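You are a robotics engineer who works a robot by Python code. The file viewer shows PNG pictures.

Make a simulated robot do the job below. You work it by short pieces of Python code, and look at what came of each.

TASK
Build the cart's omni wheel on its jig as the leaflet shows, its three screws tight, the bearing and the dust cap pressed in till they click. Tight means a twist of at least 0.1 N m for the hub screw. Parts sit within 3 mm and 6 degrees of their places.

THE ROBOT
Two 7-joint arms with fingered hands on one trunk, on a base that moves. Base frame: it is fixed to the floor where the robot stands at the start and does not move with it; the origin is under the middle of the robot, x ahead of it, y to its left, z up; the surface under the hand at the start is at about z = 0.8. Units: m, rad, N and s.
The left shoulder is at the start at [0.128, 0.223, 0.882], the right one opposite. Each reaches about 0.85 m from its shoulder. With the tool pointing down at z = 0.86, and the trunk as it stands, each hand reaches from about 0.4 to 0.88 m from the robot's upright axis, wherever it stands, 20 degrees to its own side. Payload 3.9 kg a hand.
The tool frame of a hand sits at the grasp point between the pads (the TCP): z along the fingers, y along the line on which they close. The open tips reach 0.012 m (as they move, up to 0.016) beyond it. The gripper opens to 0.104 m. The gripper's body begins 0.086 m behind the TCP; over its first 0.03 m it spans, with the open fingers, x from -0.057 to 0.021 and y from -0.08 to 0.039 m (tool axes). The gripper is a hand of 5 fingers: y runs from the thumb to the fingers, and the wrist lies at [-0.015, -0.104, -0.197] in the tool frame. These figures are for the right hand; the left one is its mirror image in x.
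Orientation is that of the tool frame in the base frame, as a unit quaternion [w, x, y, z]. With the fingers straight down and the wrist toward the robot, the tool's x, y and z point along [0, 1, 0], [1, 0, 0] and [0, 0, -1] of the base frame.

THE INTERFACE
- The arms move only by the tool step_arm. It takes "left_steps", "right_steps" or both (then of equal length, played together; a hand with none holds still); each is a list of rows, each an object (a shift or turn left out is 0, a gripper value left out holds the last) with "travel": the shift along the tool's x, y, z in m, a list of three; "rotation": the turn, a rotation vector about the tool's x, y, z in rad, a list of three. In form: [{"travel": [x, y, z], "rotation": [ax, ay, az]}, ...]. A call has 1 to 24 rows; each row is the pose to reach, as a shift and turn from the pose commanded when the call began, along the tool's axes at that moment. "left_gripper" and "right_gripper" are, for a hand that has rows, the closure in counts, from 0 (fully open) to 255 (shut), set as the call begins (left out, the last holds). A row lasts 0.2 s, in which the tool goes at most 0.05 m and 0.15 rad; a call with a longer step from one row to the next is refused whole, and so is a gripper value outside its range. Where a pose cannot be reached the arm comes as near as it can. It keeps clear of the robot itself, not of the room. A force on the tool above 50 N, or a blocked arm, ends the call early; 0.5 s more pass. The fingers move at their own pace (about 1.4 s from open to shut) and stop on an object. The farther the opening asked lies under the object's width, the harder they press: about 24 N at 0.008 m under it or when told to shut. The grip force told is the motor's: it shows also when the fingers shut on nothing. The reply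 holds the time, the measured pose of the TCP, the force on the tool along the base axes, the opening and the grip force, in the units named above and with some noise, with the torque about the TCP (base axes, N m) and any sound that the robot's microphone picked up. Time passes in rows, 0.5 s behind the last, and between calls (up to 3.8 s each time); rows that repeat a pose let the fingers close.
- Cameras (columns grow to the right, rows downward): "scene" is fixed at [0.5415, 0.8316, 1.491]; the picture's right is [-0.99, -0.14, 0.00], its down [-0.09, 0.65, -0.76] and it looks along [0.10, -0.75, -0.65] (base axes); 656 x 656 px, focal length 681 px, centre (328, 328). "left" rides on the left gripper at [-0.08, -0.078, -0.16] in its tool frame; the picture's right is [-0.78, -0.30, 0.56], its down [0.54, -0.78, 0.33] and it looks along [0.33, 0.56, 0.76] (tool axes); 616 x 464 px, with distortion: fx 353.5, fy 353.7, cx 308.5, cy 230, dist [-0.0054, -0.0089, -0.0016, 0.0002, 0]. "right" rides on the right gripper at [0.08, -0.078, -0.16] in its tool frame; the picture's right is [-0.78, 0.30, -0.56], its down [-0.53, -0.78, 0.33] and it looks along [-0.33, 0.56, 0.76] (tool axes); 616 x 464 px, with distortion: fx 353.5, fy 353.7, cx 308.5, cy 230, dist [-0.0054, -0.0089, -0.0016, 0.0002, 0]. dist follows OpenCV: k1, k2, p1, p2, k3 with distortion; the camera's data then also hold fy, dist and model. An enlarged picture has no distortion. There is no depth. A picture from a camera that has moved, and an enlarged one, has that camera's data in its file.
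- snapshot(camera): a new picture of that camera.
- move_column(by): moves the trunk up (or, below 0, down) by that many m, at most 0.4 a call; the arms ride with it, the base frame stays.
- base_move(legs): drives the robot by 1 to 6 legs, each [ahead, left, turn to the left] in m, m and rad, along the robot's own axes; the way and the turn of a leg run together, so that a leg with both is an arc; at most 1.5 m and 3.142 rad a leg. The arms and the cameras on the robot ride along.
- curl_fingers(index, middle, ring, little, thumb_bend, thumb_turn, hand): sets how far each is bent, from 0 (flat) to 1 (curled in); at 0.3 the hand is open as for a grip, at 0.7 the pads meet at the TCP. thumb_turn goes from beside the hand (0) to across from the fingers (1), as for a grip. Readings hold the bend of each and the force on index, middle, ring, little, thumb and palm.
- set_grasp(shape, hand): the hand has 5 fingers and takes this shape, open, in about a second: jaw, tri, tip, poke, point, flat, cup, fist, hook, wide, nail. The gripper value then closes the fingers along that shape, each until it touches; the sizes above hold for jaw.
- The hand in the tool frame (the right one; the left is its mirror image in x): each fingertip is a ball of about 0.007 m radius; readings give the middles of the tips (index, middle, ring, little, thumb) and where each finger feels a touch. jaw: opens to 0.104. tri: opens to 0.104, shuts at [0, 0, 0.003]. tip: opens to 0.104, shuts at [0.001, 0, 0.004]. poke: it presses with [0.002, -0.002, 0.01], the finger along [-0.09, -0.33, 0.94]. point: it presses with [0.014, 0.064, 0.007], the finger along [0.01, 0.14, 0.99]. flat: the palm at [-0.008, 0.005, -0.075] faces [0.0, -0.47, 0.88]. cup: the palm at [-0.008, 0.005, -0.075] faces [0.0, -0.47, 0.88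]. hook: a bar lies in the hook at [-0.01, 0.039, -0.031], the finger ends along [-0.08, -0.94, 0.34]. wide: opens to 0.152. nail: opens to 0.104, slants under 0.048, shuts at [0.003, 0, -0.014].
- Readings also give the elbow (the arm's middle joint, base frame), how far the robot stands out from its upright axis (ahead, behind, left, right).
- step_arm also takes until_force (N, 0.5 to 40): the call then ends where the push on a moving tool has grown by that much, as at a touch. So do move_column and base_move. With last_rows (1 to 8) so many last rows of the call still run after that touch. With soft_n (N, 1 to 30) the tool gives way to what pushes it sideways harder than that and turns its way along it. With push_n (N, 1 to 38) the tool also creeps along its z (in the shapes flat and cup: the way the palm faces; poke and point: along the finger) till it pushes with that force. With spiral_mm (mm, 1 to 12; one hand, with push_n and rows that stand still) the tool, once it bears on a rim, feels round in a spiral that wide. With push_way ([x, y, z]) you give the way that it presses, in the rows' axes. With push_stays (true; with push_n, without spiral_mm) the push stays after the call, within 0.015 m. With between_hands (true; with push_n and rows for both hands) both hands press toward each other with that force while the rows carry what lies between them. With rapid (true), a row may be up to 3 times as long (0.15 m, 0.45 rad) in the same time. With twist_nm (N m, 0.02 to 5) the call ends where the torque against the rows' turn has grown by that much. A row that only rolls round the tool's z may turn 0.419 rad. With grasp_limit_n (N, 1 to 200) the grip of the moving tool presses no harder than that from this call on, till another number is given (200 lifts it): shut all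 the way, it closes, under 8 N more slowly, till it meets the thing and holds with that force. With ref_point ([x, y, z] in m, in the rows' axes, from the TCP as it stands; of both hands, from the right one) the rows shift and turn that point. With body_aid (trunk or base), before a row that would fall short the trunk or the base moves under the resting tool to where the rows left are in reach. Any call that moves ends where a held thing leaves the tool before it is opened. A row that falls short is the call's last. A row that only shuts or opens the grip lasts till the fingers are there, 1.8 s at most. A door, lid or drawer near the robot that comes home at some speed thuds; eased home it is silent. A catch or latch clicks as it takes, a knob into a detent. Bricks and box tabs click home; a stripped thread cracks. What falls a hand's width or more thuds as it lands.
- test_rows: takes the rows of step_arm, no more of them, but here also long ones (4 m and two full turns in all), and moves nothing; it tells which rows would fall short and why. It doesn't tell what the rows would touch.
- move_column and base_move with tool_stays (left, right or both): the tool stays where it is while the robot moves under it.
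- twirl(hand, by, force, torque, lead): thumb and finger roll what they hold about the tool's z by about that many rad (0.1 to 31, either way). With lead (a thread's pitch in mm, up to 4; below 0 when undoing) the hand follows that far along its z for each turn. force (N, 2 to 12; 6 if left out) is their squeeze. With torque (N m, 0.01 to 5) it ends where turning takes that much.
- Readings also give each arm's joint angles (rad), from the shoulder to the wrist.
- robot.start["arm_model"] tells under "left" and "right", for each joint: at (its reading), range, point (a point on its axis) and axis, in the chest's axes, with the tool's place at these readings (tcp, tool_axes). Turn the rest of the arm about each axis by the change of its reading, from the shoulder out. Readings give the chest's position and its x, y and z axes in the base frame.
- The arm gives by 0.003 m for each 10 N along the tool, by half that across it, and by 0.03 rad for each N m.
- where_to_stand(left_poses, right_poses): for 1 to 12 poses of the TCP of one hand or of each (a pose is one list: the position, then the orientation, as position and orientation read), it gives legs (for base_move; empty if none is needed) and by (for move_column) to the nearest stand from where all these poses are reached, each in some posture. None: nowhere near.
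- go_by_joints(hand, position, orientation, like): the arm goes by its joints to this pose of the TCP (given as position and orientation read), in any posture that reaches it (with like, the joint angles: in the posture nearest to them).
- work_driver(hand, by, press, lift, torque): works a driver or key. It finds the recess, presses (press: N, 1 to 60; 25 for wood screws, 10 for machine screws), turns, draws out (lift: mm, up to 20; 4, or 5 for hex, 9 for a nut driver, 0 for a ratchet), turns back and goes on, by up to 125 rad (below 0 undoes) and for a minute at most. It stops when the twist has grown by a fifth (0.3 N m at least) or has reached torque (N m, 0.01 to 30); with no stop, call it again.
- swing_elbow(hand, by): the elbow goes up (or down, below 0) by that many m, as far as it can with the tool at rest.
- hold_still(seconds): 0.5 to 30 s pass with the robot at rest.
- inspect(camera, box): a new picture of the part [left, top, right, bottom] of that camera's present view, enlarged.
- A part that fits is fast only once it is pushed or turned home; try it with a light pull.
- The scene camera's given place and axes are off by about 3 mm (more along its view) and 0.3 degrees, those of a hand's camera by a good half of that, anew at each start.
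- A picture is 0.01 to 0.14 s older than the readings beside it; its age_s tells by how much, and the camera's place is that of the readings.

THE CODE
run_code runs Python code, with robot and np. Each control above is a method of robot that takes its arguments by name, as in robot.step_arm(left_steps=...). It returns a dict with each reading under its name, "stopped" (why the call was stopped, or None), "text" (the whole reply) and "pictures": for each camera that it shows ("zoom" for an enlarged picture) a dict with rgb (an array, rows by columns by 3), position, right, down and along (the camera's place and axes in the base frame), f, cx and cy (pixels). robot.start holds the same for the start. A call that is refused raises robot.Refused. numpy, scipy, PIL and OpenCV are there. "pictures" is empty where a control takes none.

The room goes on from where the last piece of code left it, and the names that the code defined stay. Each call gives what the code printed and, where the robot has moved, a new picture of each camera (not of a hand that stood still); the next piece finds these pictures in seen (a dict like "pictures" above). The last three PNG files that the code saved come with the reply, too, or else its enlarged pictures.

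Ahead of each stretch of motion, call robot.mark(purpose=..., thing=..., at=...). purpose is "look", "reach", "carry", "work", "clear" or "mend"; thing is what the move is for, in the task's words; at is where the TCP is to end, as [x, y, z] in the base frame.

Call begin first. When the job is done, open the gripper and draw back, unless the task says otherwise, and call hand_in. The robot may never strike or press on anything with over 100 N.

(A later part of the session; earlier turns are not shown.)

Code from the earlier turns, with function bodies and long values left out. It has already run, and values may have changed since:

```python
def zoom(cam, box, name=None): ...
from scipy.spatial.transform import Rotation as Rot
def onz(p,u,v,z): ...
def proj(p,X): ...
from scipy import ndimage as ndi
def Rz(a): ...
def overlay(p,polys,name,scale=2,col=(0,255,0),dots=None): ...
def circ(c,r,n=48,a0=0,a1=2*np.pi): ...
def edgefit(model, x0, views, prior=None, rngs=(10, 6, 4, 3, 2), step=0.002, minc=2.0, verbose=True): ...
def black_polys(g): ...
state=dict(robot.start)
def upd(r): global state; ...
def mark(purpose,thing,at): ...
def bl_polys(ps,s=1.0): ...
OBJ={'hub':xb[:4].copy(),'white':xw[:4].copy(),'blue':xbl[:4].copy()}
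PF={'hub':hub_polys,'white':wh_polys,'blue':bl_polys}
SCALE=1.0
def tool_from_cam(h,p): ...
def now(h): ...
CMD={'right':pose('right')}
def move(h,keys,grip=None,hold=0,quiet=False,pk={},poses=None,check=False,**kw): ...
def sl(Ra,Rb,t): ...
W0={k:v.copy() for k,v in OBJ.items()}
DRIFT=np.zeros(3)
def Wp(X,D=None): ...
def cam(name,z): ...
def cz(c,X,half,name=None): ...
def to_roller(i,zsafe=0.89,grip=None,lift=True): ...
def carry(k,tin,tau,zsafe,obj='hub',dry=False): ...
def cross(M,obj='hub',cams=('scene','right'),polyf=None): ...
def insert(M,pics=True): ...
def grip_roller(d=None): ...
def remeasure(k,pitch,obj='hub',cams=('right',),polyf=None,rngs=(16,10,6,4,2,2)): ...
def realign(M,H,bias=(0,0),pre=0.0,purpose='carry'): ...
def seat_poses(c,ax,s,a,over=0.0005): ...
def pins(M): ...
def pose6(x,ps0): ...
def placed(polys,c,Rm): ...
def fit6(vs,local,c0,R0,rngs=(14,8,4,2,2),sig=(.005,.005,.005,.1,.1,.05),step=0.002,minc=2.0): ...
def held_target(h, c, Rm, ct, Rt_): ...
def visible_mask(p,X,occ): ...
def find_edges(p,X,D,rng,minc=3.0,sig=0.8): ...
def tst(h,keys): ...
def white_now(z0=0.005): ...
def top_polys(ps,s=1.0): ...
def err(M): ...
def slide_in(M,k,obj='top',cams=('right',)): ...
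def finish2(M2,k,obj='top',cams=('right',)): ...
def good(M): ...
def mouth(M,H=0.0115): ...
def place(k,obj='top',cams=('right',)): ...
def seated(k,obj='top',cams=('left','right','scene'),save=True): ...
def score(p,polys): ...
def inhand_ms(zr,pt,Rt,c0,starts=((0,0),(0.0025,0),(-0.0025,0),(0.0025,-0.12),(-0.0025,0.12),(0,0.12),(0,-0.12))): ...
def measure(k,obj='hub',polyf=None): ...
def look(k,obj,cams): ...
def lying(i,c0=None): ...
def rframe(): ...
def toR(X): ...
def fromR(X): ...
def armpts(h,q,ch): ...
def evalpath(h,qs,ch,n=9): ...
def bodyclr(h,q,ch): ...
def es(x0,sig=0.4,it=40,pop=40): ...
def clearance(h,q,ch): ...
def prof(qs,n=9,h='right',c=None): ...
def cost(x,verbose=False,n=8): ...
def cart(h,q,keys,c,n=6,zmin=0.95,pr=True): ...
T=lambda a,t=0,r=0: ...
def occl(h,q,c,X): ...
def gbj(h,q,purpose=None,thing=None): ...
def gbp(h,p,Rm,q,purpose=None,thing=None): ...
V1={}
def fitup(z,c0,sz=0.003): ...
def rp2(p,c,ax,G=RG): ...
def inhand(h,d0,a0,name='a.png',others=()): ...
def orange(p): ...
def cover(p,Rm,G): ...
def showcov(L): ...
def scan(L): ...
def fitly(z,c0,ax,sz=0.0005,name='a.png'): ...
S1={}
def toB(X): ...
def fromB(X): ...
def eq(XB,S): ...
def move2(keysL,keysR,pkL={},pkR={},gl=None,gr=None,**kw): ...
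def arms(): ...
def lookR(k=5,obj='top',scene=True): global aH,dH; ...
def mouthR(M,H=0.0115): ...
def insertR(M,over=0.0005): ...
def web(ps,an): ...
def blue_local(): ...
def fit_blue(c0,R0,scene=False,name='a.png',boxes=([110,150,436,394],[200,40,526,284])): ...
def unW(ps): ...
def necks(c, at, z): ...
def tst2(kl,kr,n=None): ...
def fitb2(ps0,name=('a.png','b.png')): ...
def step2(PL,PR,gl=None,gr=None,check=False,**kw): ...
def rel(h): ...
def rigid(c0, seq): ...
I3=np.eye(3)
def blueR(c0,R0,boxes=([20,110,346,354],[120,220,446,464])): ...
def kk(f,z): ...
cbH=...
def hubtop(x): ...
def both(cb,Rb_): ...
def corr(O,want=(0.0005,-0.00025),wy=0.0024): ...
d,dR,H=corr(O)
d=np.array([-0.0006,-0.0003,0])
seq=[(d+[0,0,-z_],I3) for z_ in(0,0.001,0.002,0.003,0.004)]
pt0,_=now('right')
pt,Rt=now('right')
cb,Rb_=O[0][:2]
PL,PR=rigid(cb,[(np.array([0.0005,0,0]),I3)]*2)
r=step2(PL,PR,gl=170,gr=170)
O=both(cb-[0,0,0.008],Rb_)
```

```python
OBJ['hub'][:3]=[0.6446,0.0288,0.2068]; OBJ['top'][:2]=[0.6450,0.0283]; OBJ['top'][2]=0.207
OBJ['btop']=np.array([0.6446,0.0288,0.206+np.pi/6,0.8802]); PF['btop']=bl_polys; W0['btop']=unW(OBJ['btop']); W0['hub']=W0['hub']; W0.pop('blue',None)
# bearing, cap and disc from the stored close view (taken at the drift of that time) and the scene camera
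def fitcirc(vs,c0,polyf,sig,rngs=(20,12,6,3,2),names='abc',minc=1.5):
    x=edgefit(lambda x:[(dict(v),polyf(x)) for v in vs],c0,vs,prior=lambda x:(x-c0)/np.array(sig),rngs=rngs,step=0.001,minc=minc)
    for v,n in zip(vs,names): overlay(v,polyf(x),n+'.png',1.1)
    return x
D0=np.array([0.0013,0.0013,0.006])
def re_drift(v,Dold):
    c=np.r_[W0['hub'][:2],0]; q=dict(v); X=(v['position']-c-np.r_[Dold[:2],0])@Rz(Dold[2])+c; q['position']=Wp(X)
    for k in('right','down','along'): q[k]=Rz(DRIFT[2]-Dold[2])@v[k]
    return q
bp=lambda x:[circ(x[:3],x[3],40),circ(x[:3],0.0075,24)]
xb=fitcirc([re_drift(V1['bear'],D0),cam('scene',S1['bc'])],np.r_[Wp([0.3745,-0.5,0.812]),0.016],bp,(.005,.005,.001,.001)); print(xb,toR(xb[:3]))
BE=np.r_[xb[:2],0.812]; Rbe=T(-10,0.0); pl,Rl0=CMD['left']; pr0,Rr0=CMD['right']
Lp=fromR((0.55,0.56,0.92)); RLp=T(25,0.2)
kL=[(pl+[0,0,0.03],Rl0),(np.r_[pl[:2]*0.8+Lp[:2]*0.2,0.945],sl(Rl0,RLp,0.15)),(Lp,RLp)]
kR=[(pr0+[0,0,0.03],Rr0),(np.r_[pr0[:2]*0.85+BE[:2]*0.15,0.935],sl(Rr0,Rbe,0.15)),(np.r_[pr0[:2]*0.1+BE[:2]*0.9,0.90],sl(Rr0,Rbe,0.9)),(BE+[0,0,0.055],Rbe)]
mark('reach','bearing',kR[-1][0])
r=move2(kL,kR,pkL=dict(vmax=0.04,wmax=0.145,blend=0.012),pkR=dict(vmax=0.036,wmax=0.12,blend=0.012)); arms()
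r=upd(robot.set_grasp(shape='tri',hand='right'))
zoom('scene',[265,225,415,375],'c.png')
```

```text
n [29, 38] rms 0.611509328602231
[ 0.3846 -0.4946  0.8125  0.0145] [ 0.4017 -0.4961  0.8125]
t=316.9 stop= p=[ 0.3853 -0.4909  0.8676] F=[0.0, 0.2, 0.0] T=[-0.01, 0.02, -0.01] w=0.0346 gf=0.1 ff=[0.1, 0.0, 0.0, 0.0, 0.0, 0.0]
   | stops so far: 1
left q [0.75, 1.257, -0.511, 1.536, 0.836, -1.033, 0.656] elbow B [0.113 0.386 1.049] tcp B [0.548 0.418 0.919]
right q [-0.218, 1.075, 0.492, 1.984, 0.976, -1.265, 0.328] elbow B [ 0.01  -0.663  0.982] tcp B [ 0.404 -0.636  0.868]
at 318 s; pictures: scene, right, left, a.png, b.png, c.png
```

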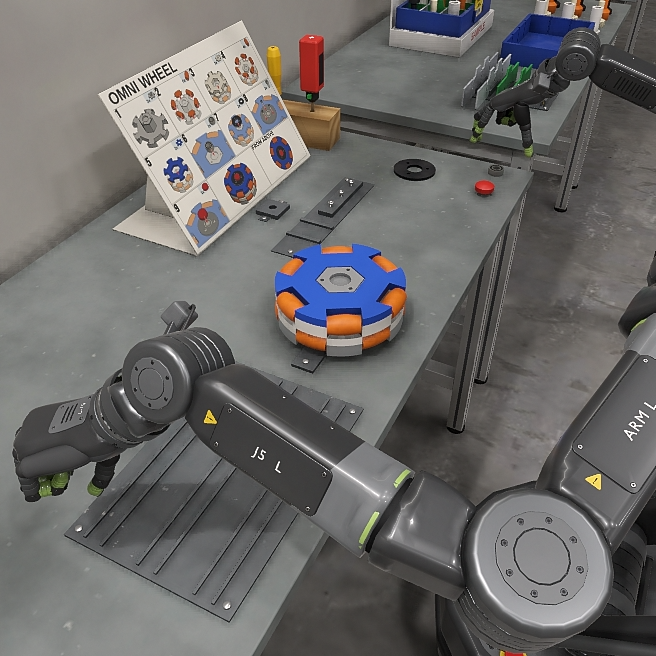

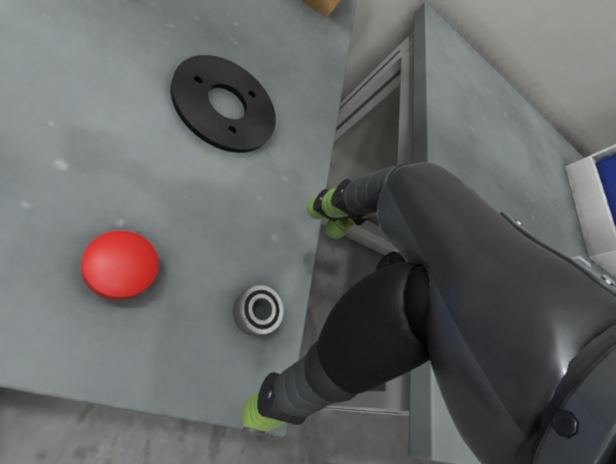

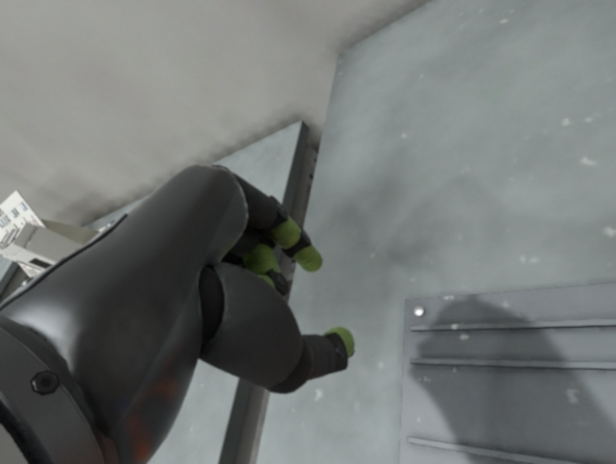

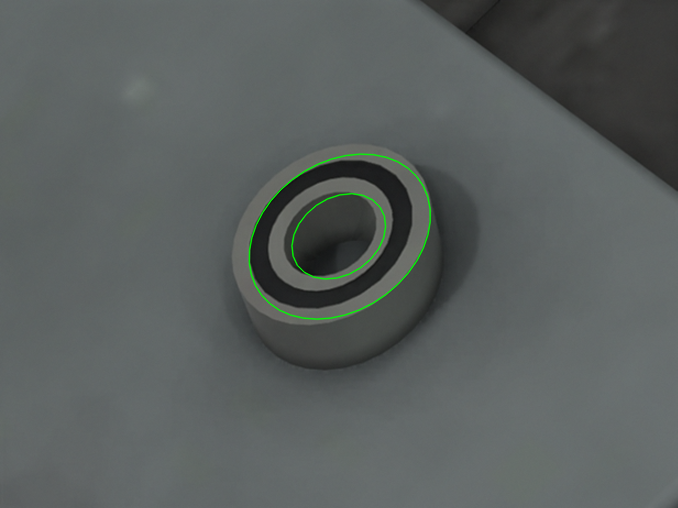

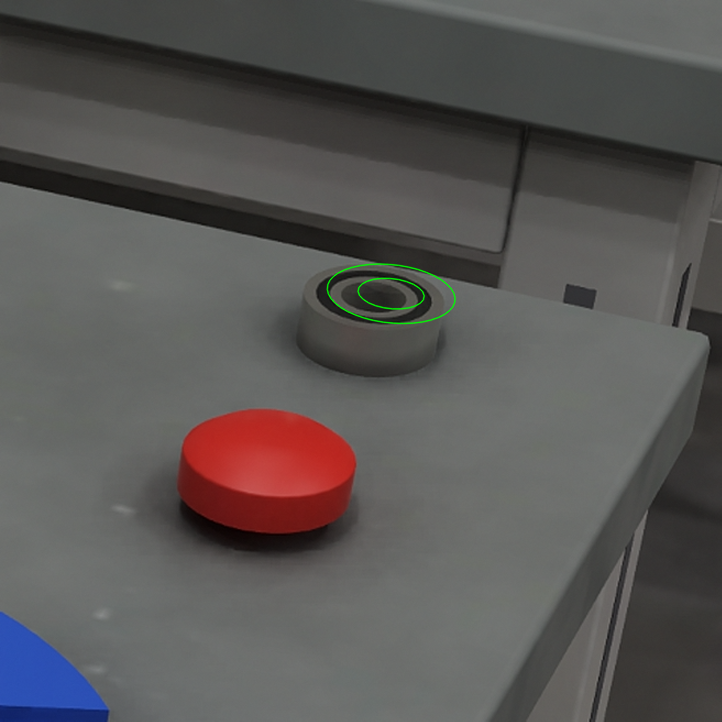

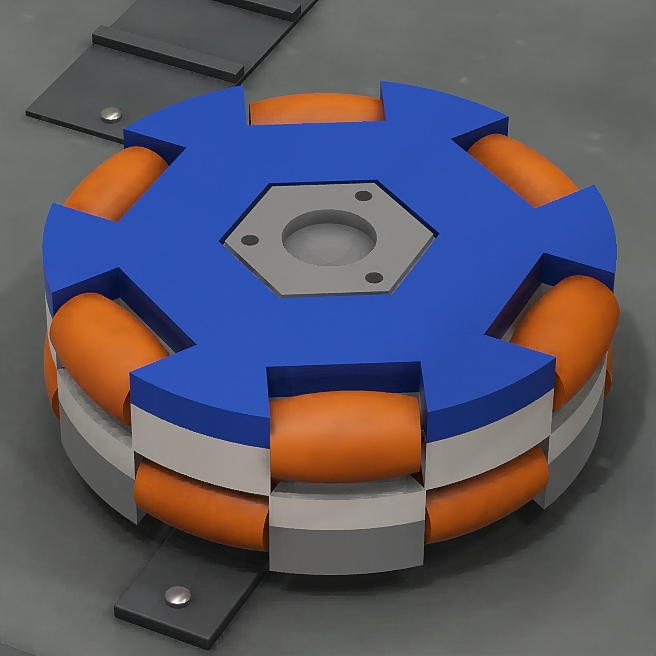

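```python
vb=cam('right',zoom('right',[210,272,310,347])); pr=cam('right',robot.snapshot(camera='right')['pictures']['right'])
c0=onz(pr,262,309,0.8125)
bp=lambda x:[circ(x[:3],r_,40) for r_ in x[3:7]]
xb=fitcirc([vb],np.r_[c0,0.016,0.013,0.0098,0.0075],bp,(.003,.003,.0001,.001,.001,.001,.001),rngs=(8,5,3,2),names='a'); print(xb)
vc=cam('right',zoom('right',[60,220,180,310],'b.png')); V1['cap2']=vc; V1['cap2_D']=DRIFT.copy()
vd=cam('right',zoom('right',[150,48,296,158])); c0=onz(pr,226,101,0.8065)
dp=lambda x:black_polys([*x[:4],x[4],x[5],x[6],x[7]])
xd=fitcirc([vd],np.r_[c0[:2],np.radians(-55.6)+0.01,0.8065,0.044,0.0167,0.027,0.0036],dp,(.004,.004,.05,.0001,.001,.001,.001,.0005),rngs=(12,8,4,2),names='c',minc=1.0); print(xd)
```

```text
n [156] rms 0.15638066814618984
[ 0.3878 -0.499   0.8125  0.0161  0.0132  0.0101  0.0075]
n [241] rms 0.20749006973087186
[ 0.5571 -0.4838 -0.9571  0.8065  0.0442  0.0167  0.0271  0.0036]
at 318 s; pictures: a.png, b.png, c.png
```

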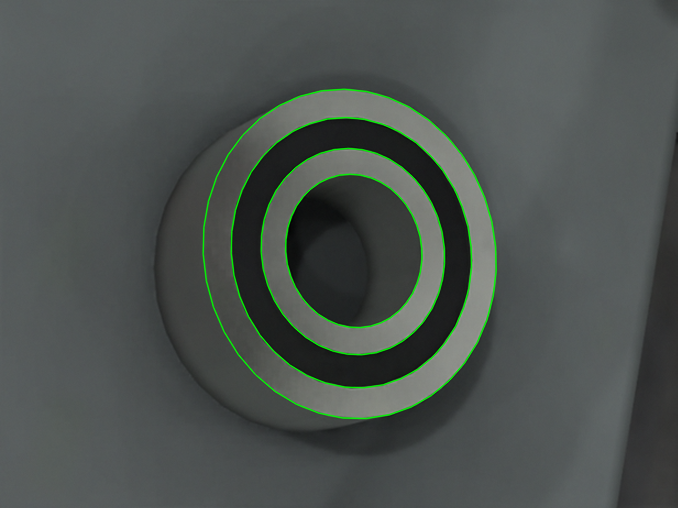

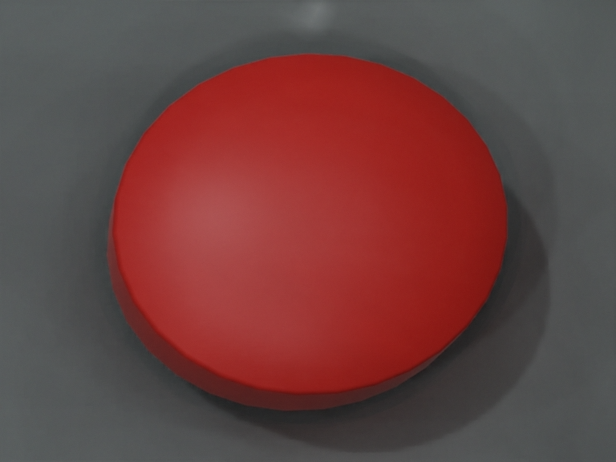

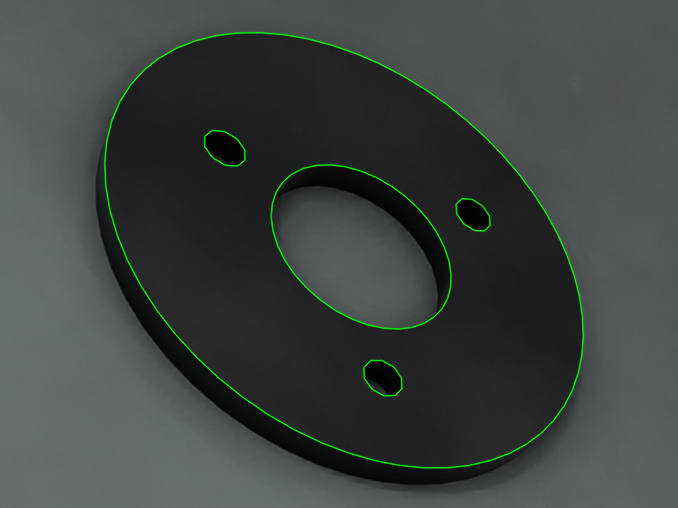

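```python
RB=[0.016,0.0131,0.01,0.00745]
def bloc(rs=RB): return [circ(np.zeros(3),r_,40) for r_ in rs]
def fitbear(v,c0,name='a',sz=0.002):
    return fitcirc([v],np.array(c0),lambda x:[P+x for P in bloc()],(.003,.003,sz),rngs=(10,6,3,2),names=name)
BE=fitbear(vb,xb[:3]); print(BE)
f=lambda x:[circ(BE-[0,0,x[0]],0.016,20,*(np.arctan2(*(vb['position']-BE)[1::-1])+np.array([-1.2,1.2])))]
print('height',fitcirc([vb],np.array([0.012]),f,(.003,),rngs=(10,5,2),names='b',minc=0.8))
p0,R0=CMD['right']; pt,Rt=now('right'); t=np.r_[BE[:2],0.8125]+R0@np.array([0,0.0005,0])+(p0-pt)*[0.4,0.4,0]
mark('reach','bearing',t)
r=move('right',None,poses=[(t+[0,0,z_],R0) for z_ in(0.047,0.036,0.026,0.017,0.010,0.005)],grip=135)
r=move('right',None,poses=[(t+[0,0,z_],R0) for z_ in(0.002,0,-0.0015,-0.003)],until_force=2.2)
pt,Rt=now('right'); v=cz('right',BE,60); x=fitbear(v,BE); dB=Rt.T@(x-tool_from_cam('right',robot.snapshot(camera='right')['pictures']['right'])[0]); print('bearing top in tool',dB*1000,state['right_fingertips'])
```

```text
n [156] rms 0.1812109686711101
[ 0.3876 -0.4982  0.8139]
n [20] rms 0.2588223629933485
height [0.0118]
t=319.6 stop= p=[ 0.3866 -0.4958  0.8168] F=[-0.1, -0.4, -0.2] T=[-0.02, 0.01, -0.02] w=0.0466 gf=0.1 ff=[0.0, 0.0, 0.1, 0.1, 0.0, 0.1]
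   | stops so far: 1
t=320.9 stop=stopped in row 4 (right hand): the force on the tool changed p=[ 0.3873 -0.4969  0.8119] F=[0.0, 0.5, 1.9] T=[0.04, 0.04, 0.0] w=0.0474 gf=0.1 ff=[0.1, 0.0, 0.0, 0.0, 1.0, 0.0]
   | right_touch: [-, -, -, -, [0.0044, -0.037, 0.0121]]
   | stops so far: 1
n [45] rms 0.5541082297641725
bearing top in tool [-1.744   0.6938 -1.6592] [[0.0087, 0.0309, 0.0042], [-0.0091, 0.0314, 0.0034], [-0.0251, -0.0061, -0.0551], [-0.0363, -0.009, -0.0625], [-0.0002, -0.0332, 0.0027]]
at 321 s; pictures: scene, right, b.png, a.png
```

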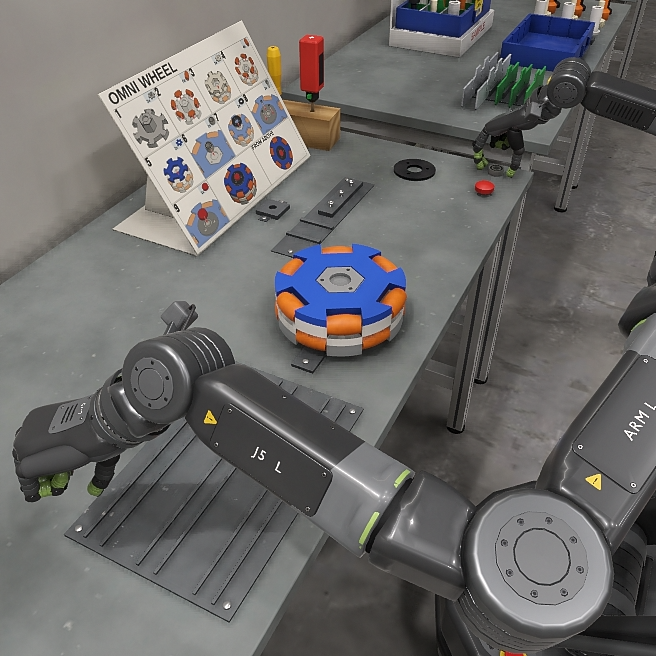

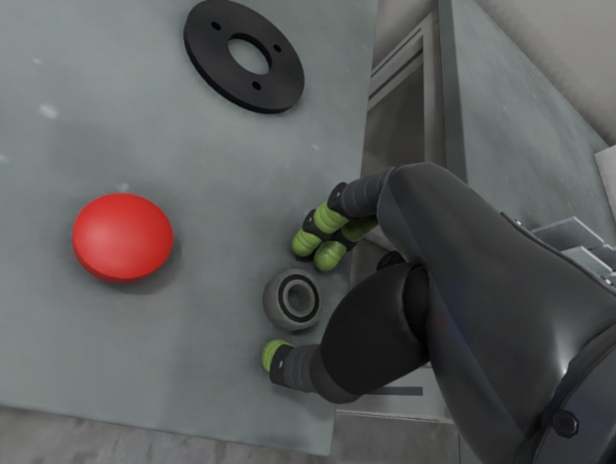

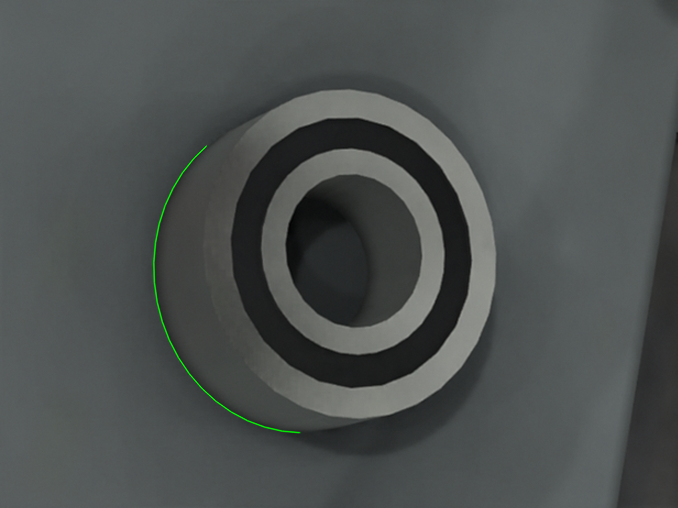

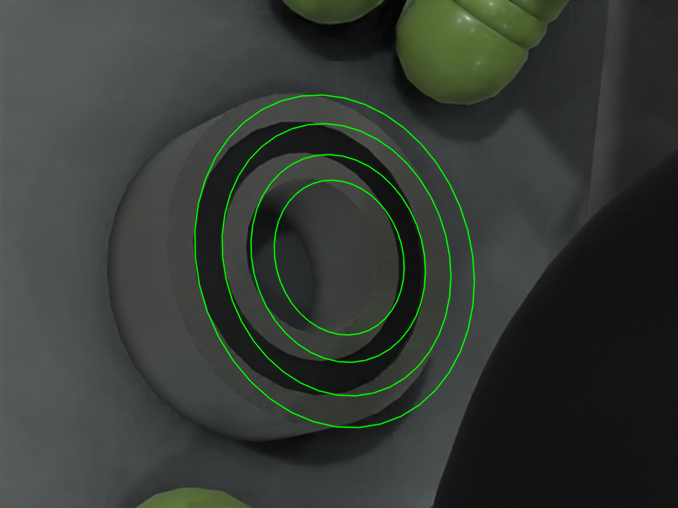

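```python
def ringinit(v,c0,Rm=None,span=0.005):
    Rm=np.eye(3) if Rm is None else Rm; g=ndi.gaussian_filter(v['rgb'].mean(2),1.5); best=None
    A=[circ(np.zeros(3),r_,36)@Rm.T for r_ in(0.0116,0.0146,0.0087)]
    for dx in np.arange(-span,span+1e-6,0.0005):
        for dy in np.arange(-span,span+1e-6,0.0005):
            c=c0+[dx,dy,0]; m=[np.median(ndi.map_coordinates(g,proj(v,c+P).T[::-1],order=1,mode='nearest'))*0.3+0.7*ndi.map_coordinates(g,proj(v,c+P).T[::-1],order=1,mode='nearest').mean() for P in A]
            s_=m[1]+m[2]-2*m[0]
            if best is None or s_>best[0]: best=(s_,c)
    return best[1]
def fitbear(v,c0,name='a',sz=0.002,Rm=None,tilt=0.0001):
    Rm=np.eye(3) if Rm is None else Rm; c1=ringinit(v,np.array(c0),Rm)
    def mk(x): return c1+x[:3],Rot.from_rotvec([x[3],x[4],0]).as_matrix()@Rm
    def pf(x):
        c,Q=mk(x); a0=np.arctan2(*(Q.T@(v['position']-c))[1::-1])
        return placed(bloc()+[circ(np.array([0,0,-0.012]),0.016,20,a0-1.2,a0+1.2)],c,Q)
    x=edgefit(lambda x:[(dict(v),pf(x))],np.zeros(5),[v],prior=lambda x:x/np.array((.002,.002,sz,tilt,tilt)),rngs=(6,4,2,2),step=0.001,minc=1.0)
    if name: overlay(v,pf(x),name+'.png',1.1)
    return mk(x)
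def bear_in_tool(d0,Q0=None,tilt=0.0001,name='a'):
    z=zoom('right',[235,255,355,345]); v=cam('right',z); pt,Rt=now('right')
    c,Q=fitbear(v,pt+Rt@d0,name,Rm=None if Q0 is None else Rt@Q0,tilt=tilt); return c,Q,pt,Rt
out=[]
for i in range(3):
    c,Q,pt,Rt=bear_in_tool(np.array([0,0,-0.0005])); out.append(Rt.T@(c-pt))
print(np.array(out)*1000); dB=np.mean(out,0)
```

```text
n [167] rms 0.21808541295551984
n [169] rms 0.22251383433832164
n [170] rms 0.23180142997130157
[[ 0.5865 -0.1789 -0.6849]
 [ 0.5825 -0.1744 -0.6711]
 [ 0.5878 -0.1796 -0.6834]]
at 321 s; pictures: a.png
```

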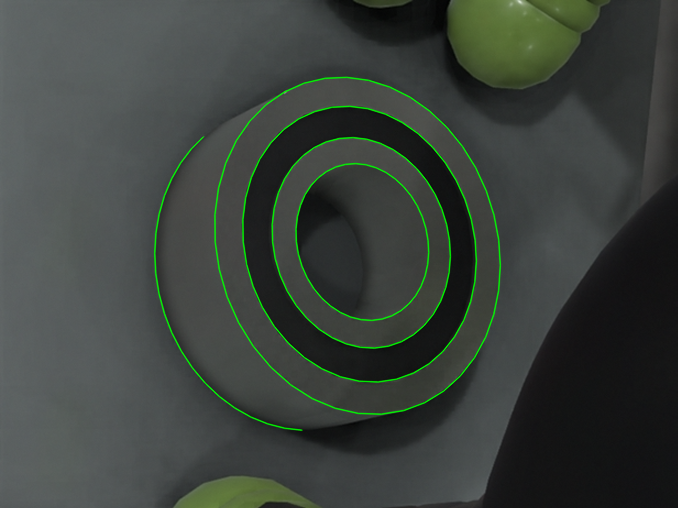

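```python
p0,R0=CMD['right']; t=p0+R0@np.array([0.0006,0.0003,0])+[0,0,0.0009]
mark('reach','bearing',t)
r=move('right',None,poses=[(t,R0)],hold=6,grip=255,grasp_limit_n=12); print(state['right_fingertips'])
c,Q,pt,Rt=bear_in_tool(dB,name='b'); dB=Rt.T@(c-pt); print(dB*1000)
mark('carry','bearing',t+[0,0,0.02])
r=move('right',None,poses=[(t+[0,0,z_],R0) for z_ in(0.003,0.010,0.017,0.02)]); print(state['right_fingertips'])
c,Q,pt,Rt=bear_in_tool(dB,tilt=0.05); dB=Rt.T@(c-pt); QB=Rt.T@Q; print(dB*1000,Q[:,2])
```

```text
t=322.8 stop= p=[ 0.389  -0.4966  0.8132] F=[-0.3, 0.3, -1.2] T=[0.0, -0.02, -0.02] w=0.0232 gf=10.0 ff=[4.6, 3.4, 0.0, 0.0, 8.3, 0.0]
   | right_mean force: [-0.03, -0.05, 0.25]
   | right_touch: [[0.0054, 0.0145, 0.0045], [-0.0065, 0.0136, 0.0044], -, -, [0.0, -0.0159, 0.003]]
   | stops so far: 1
[[0.0085, 0.0188, 0.0034], [-0.0087, 0.0177, 0.0043], [-0.0239, -0.0075, -0.061], [-0.0362, -0.0078, -0.0677], [0.0006, -0.0214, 0.0025]]
n [163] rms 0.3734324665385414
[ 0.4286  0.6069 -0.6754]
t=323.9 stop= p=[ 0.3893 -0.4967  0.832 ] F=[0.2, 0.1, 0.1] T=[-0.06, 0.03, 0.01] w=0.0229 gf=12.3 ff=[6.8, 5.3, 0.0, 0.1, 11.7, 0.0]
   | right_touch: [[0.0052, 0.015, 0.0039], [-0.0071, 0.0133, 0.0047], -, -, [0.0012, -0.0164, 0.0033]]
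   | stops so far: 1
[[0.0085, 0.0188, 0.0034], [-0.0085, 0.0179, 0.0026], [-0.0251, -0.0053, -0.065], [-0.0373, -0.0056, -0.0699], [0.0006, -0.0214, 0.0025]]
n [166] rms 0.2439214651636361
[ 0.0867  0.8292 -0.1979] [0.0184 0.0384 0.9991]
at 324 s; pictures: scene, right, b.png, a.png
```

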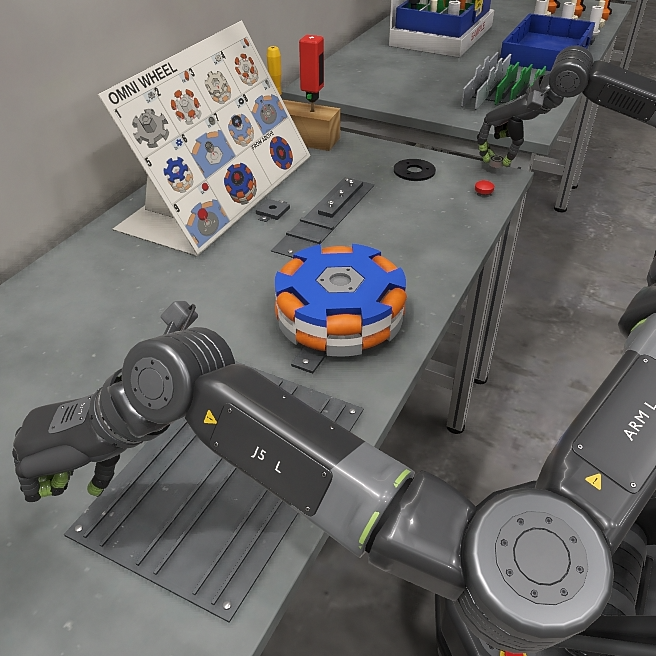

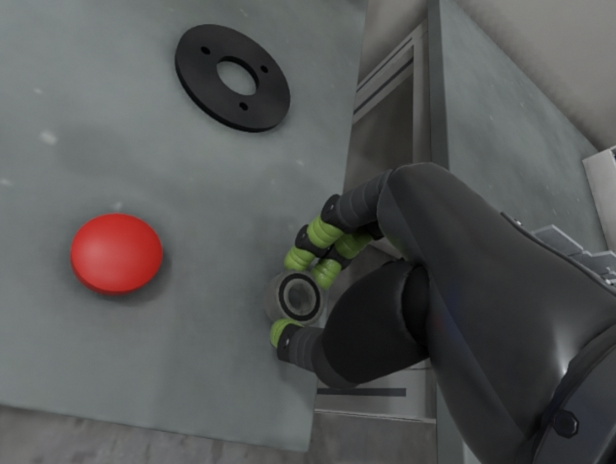

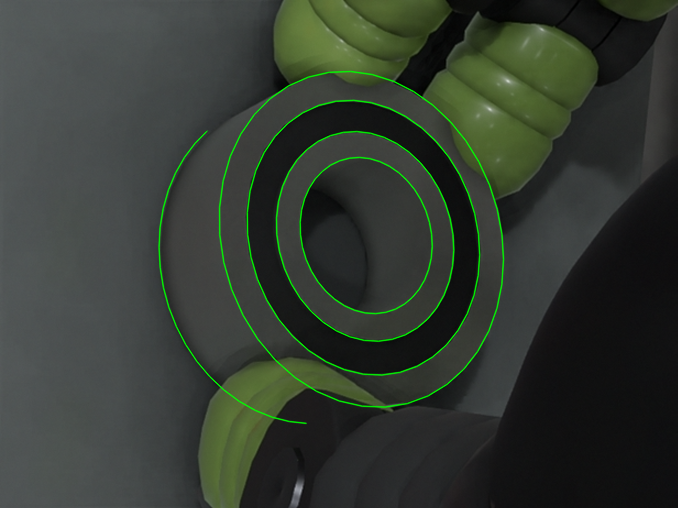

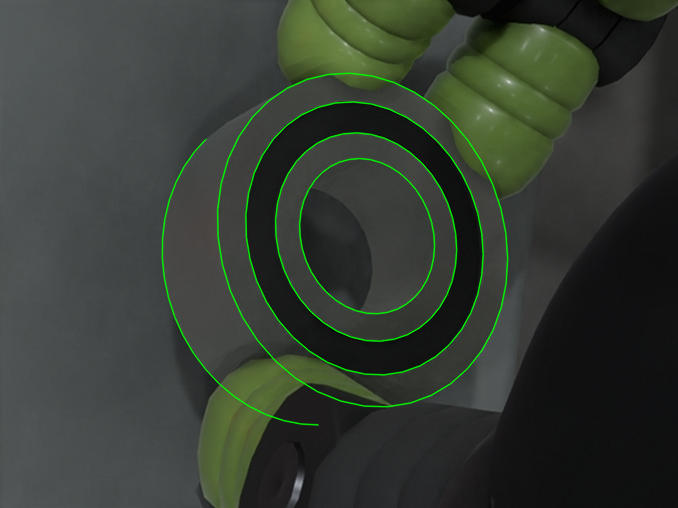

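```python
HZ=0.8803
def level(Q,yaw=0.0): return Rz(yaw)@Rot.from_rotvec(np.cross(Q[:,2],[0,0,1.])).as_matrix()
p0,R0=CMD['right']; dR=level(Q,np.radians(22)); cT=np.r_[OBJ['hub'][:2],HZ+0.012+0.005]; Re=dR@R0; pe=cT-Re@dB
keys=[(np.r_[p0[:2]*0.93+pe[:2]*0.07,0.87],sl(R0,Re,0.07)),(np.r_[p0[:2]*0.4+pe[:2]*0.6,0.915],sl(R0,Re,0.6)),(np.r_[p0[:2]*0.04+pe[:2]*0.96,0.915],Re),(pe,Re)]
mark('carry','bearing to the hub bore',pe)
r=move('right',keys,pk=dict(vmax=0.034,blend=0.02,endv=0.2),check=True); arms(); print(state['right_fingertips'])
def hubring(x): 
    cx,cy,yaw,z=x; c=np.array([cx,cy,z]); return [circ(c+Rz(yaw+k*2*np.pi/3)@[0.027*SCALE,0,0],0.003,10) for k in range(3)]
def wheelfit(v,sig=(.003,.003,.01,.0015),rngs=(10,6,3,2)):
    # blue top and the hub's holes together; returns hub x, y, yaw, z
    h0=np.r_[OBJ['hub'][:3],HZ]
    f=lambda x:hubring(x)+bl_polys(x+BOFF,SCALE)
    x=edgefit(lambda x:[(dict(v),f(x))],h0,[v],prior=lambda x:(x-h0)/np.array(sig),rngs=rngs,step=0.0015,verbose=False); return x,f
BOFF=np.array([0,0,np.pi/6-0.001,0.0])
def lookB(scene=True):
    global dB,QB
    v=cam('right',zoom('right',[120,170,440,411])); x,f=wheelfit(v); pt,Rt=now('right')
    c,Q=fitbear(v,pt+Rt@dB,None,Rm=Rt@QB,tilt=0.02); cb_=c-Q[:,2]*0.012; overlay(v,f(x)+placed(bloc(),c,Q)+[circ(np.r_[x[:2],x[3]],0.0163,36)],'a.png',1.4)
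    e=cb_-np.r_[x[:2],x[3]]; print('right: bottom-bore',(e*1000).round(2),'normal',Q[:,2],'hub',x)
    c2,Q2,pt,Rt=bear_in_tool(dB,QB,0.02,None); dB=Rt.T@(c2-pt); QB=Rt.T@Q2; print('in tool',dB*1000,Q2[:,2])
    if scene:
        vs=cz('scene',np.r_[x[:2],x[3]],55); xs,f=wheelfit(vs); vz=cz('scene',c,25); cs,Qs=fitbear(vz,np.r_[xs[:2],xs[3]]+e+Q[:,2]*0.012,'b',Rm=Q2,tilt=0.02,sz=0.0005)
        es=cs-Qs[:,2]*0.012-np.r_[xs[:2],xs[3]]; print('scene: bottom-bore',(es*1000).round(2),Qs[:,2]); return e,es,Q2,c2
    return e,e,Q2,c2
e,es,Q,c=lookB()
```

```text
t=329.1 stop= p=[0.6458 0.0297 0.8986] F=[-0.2, -0.9, -0.5] T=[0.01, -0.04, 0.02] w=0.0222 gf=11.5 ff=[7.8, 5.6, 0.0, 0.0, 11.4, 0.1]
   | right_touch: [[0.006, 0.0147, 0.0035], [-0.0059, 0.0132, 0.0045], -, -, [0.0009, -0.0158, 0.0028]]
   | stops so far: 1
left q [0.752, 1.258, -0.51, 1.541, 0.834, -1.038, 0.661] elbow B [0.113 0.389 1.047] tcp B [0.549 0.419 0.919]
right q [1.192, 0.103, -1.154, 1.737, 0.541, -1.67, 1.101] elbow B [ 0.33  -0.385  0.984] tcp B [ 0.484 -0.059  0.899]
[[0.0089, 0.0179, 0.003], [-0.0085, 0.0184, 0.0031], [-0.0251, -0.0053, -0.065], [-0.0373, -0.0056, -0.0699], [0.0007, -0.0208, 0.0025]]
n [174] rms 0.24375489971654588
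right: bottom-bore [2.25 2.77 4.72] normal [ 0.0029 -0.0048  1.    ] hub [0.6449 0.0282 0.2045 0.8808]
n [163] rms 0.26276756497382725
in tool [ 0.3864  0.8824 -0.0038] [0.0018 0.0007 1.    ]
n [173] rms 0.18942576047516368
scene: bottom-bore [2.08 3.14 4.63] [ 0.0018 -0.0017  1.    ]
at 329 s; pictures: scene, right, a.png, b.png
```

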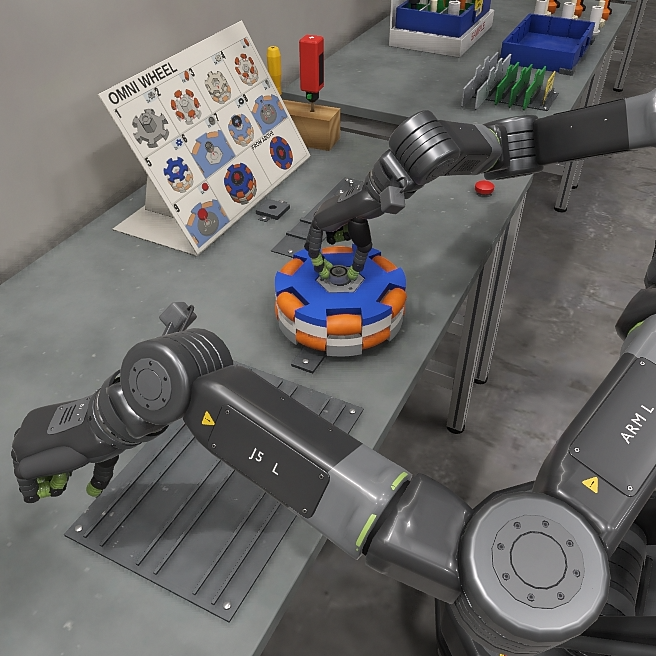

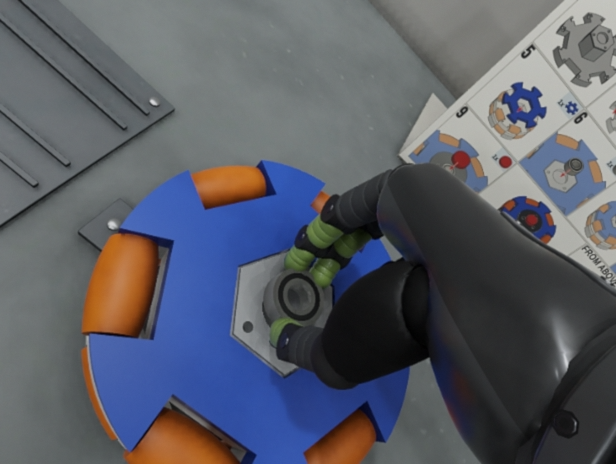

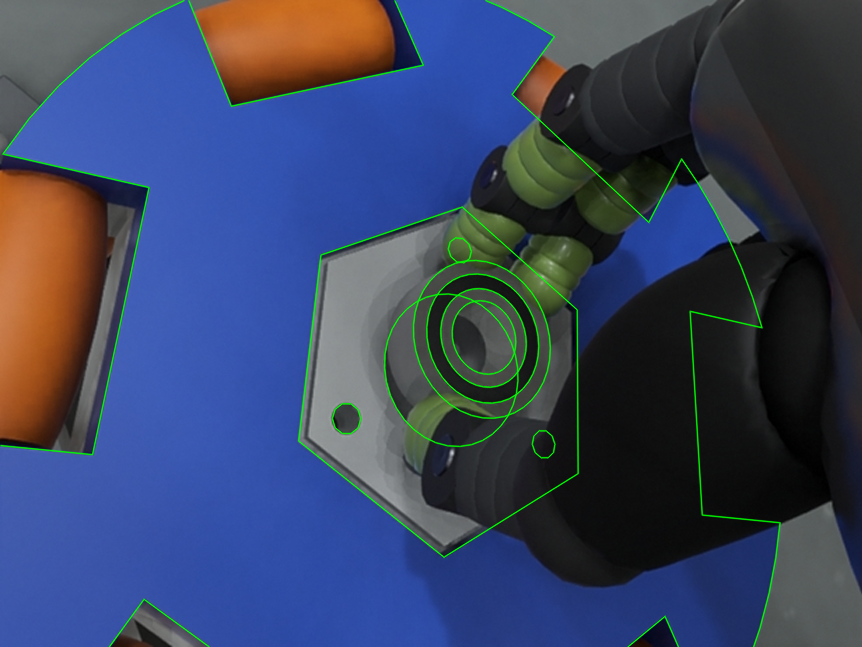

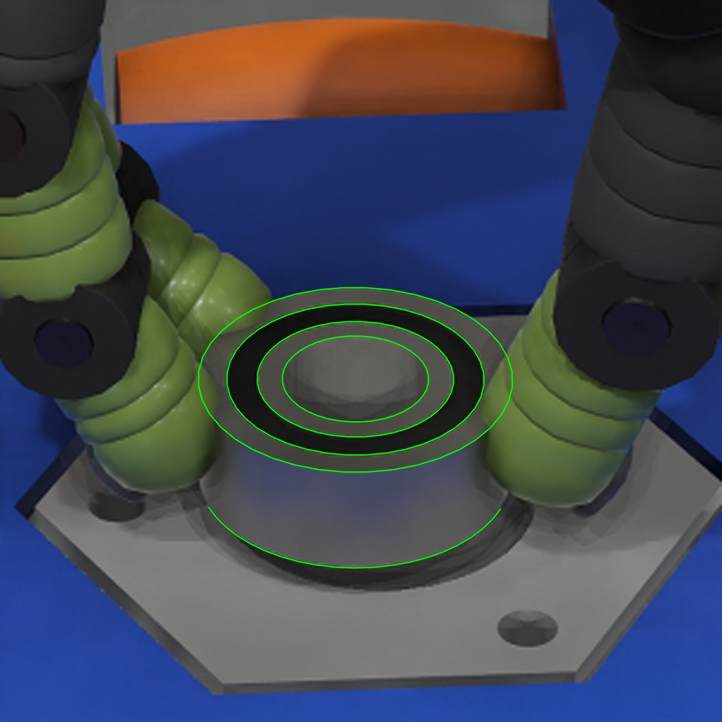

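```python
def nudge(e,H,purpose,thing,gain=1.0,rows=3,dR=None,about=None,**kw):
    p0,R0=CMD['right']; t=p0+np.r_[-np.array(e[:2])*gain,H-e[2]]; R1=R0
    if dR is not None: t=t+(about-p0)-dR@(about-p0); R1=dR@R0
    ps=[(np.r_[t[:2],p0[2]+(t[2]-p0[2])*f],R1) for f in np.linspace(0,1,rows+1)[1:]]
    mark(purpose,thing,t); return move('right',None,poses=ps,**kw)
em=(e+es)/2; r=nudge(em,0.002,'carry','bearing to the hub bore',gain=0.9); e,es,Q,c=lookB()
```

```text
t=329.9 stop= p=[0.6449 0.0269 0.8959] F=[1.2, -0.2, -0.4] T=[0.02, 0.01, -0.03] w=0.0234 gf=11.8 ff=[8.5, 6.0, 0.0, 0.1, 11.9, 0.0]
   | right_touch: [[0.0069, 0.0154, 0.0038], [-0.0066, 0.0134, 0.0036], -, -, [0.0019, -0.0148, 0.0032]]
   | stops so far: 1
n [170] rms 0.2578085521545696
right: bottom-bore [ 0.64 -0.46  2.23] normal [ 0.0216 -0.0071  0.9997] hub [0.6441 0.0278 0.207  0.8803]
n [169] rms 0.28490063732634774
in tool [ 0.3903  1.1767 -0.1864] [ 0.0248 -0.0062  0.9997]
n [173] rms 0.20688978608407801
scene: bottom-bore [ 0.35 -0.63  2.27] [ 0.0275 -0.0068  0.9996]
at 330 s; pictures: scene, right, a.png, b.png
```

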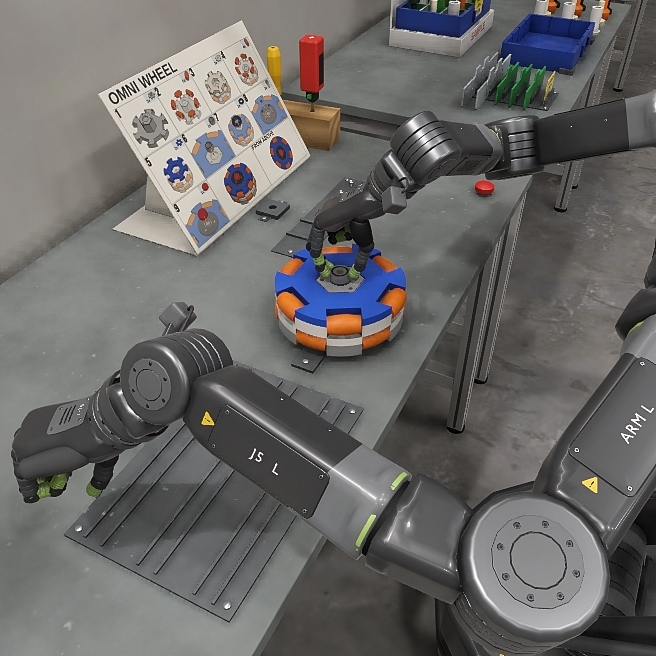

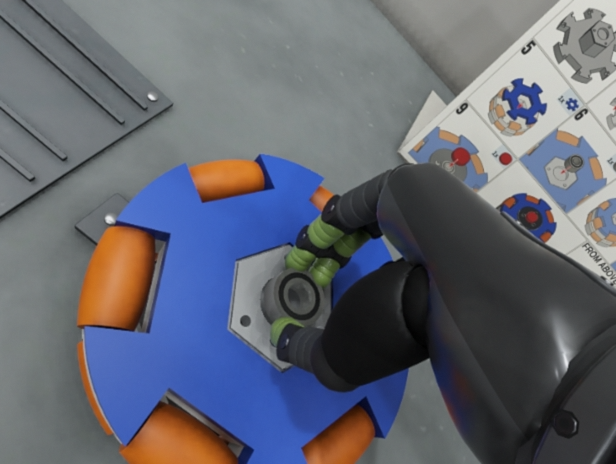

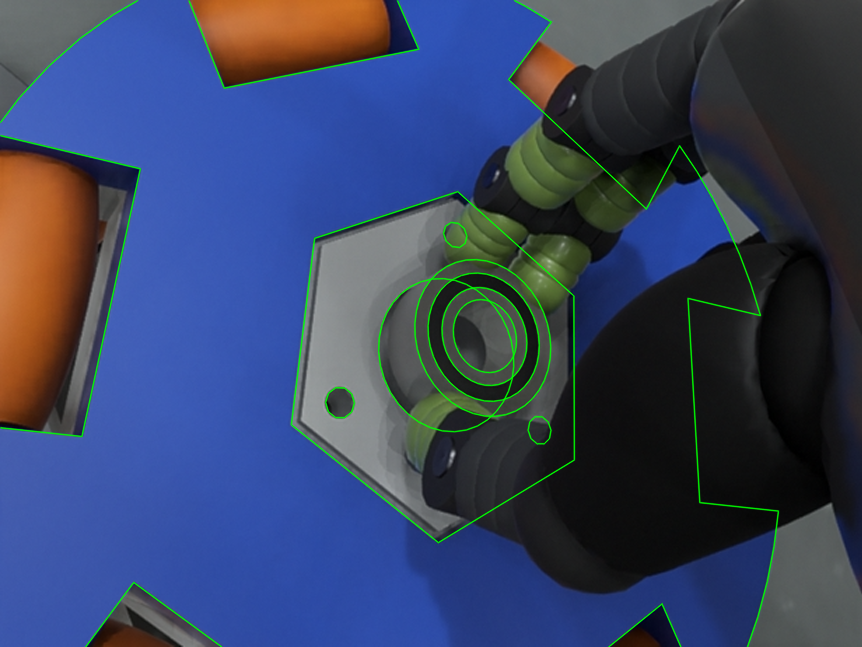

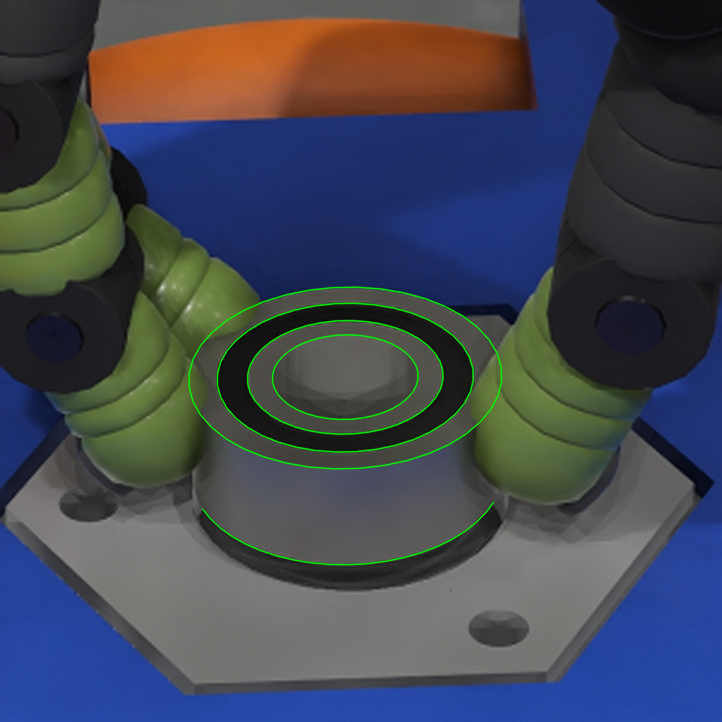

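```python
em=(e+es)/2; r=nudge(em,-0.003,'carry','bearing to the hub bore',gain=0.8,rows=5,dR=level(Q),about=c-Q[:,2]*0.012,until_force=3); e,es,Q,c=lookB(); print(state['right_fingertips'])
```

```text
t=331.5 stop=stopped in row 5 (right hand): the force on the tool changed p=[0.6436 0.0263 0.8928] F=[0.4, 0.0, 1.7] T=[0.0, 0.03, 0.01] w=0.0229 gf=11.7 ff=[7.6, 4.9, 0.0, 0.1, 11.4, 0.0]
   | right_touch: [[0.0068, 0.015, 0.004], [-0.0077, 0.0133, 0.0037], -, -, [0.0001, -0.0161, 0.0032]]
   | stops so far: 1
n [174] rms 0.3388298484443789
right: bottom-bore [-0.76  0.29  0.51] normal [ 0.0037 -0.0431  0.9991] hub [0.644  0.0272 0.2067 0.8819]
n [171] rms 0.3220321224885558
in tool [ 0.0272  0.9548 -0.3473] [-0.0015 -0.0395  0.9992]
n [173] rms 0.21854511979767152
scene: bottom-bore [-0.68  0.67  0.46] [-0.0006 -0.0397  0.9992]
[[0.0091, 0.0176, 0.0038], [-0.0087, 0.0181, 0.0044], [-0.0251, -0.0053, -0.065], [-0.0373, -0.0056, -0.0699], [0.0001, -0.0203, 0.0029]]
at 332 s; pictures: scene, a.png, b.png
```

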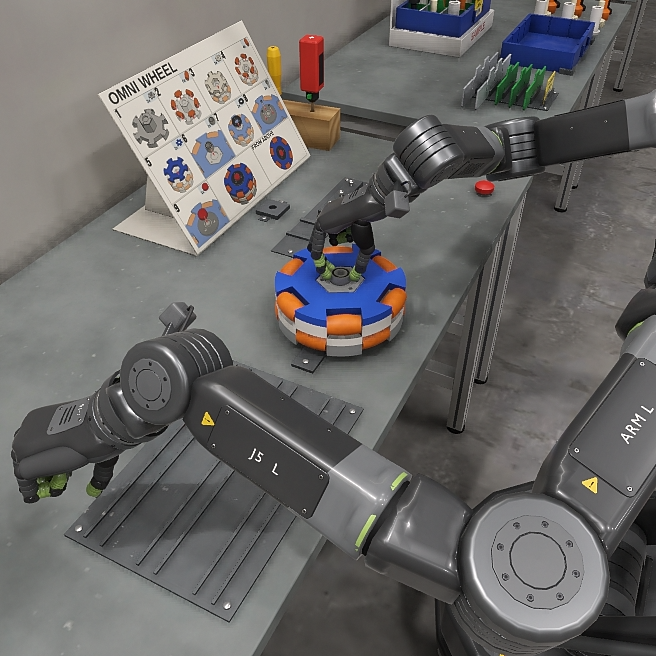

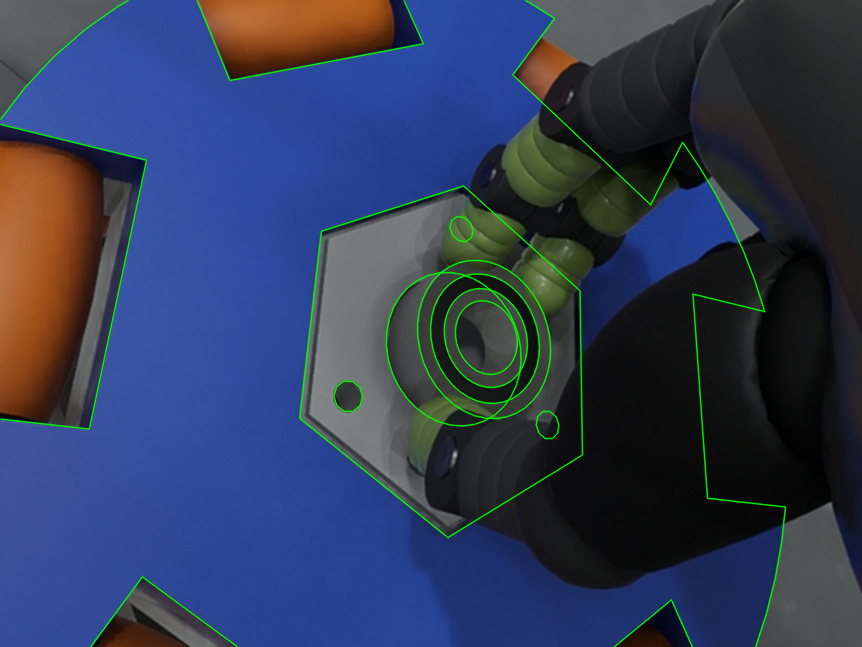

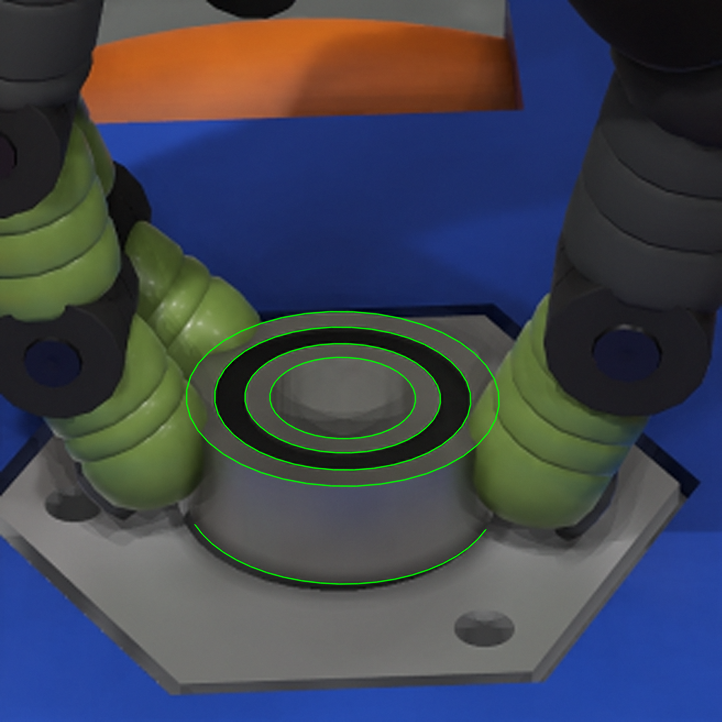

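```python
em=(e+es)/2; r=nudge(em,em[2]-0.0004,'carry','bearing to the hub bore',gain=1.1,rows=2); e,es,Q,c=lookB(); print(state['right_fingertips'])
```

```text
t=332.0 stop= p=[0.6437 0.0263 0.8927] F=[0.7, 1.0, 2.4] T=[0.02, 0.03, 0.02] w=0.0227 gf=11.2 ff=[7.4, 4.8, 0.1, 0.1, 12.6, 0.1]
   | right_touch: [[0.0068, 0.0138, 0.0045], [-0.007, 0.0136, 0.0039], -, -, [0.0007, -0.0166, 0.0035]]
   | stops so far: 1
n [173] rms 0.2901797425418365
right: bottom-bore [-0.8   0.51  0.83] normal [ 0.0009 -0.0508  0.9987] hub [0.644  0.0272 0.2066 0.8818]
n [172] rms 0.28814757258864127
in tool [ 0.0304  0.8467 -0.3989] [-0.0011 -0.0378  0.9993]
n [173] rms 0.2279418212023474
scene: bottom-bore [-0.62  0.97  0.7 ] [-0.0003 -0.0366  0.9993]
[[0.0091, 0.0176, 0.0038], [-0.0087, 0.0181, 0.0044], [-0.0251, -0.0053, -0.065], [-0.0373, -0.0056, -0.0699], [0.0001, -0.0203, 0.0029]]
at 332 s; pictures: scene, a.png, b.png
```

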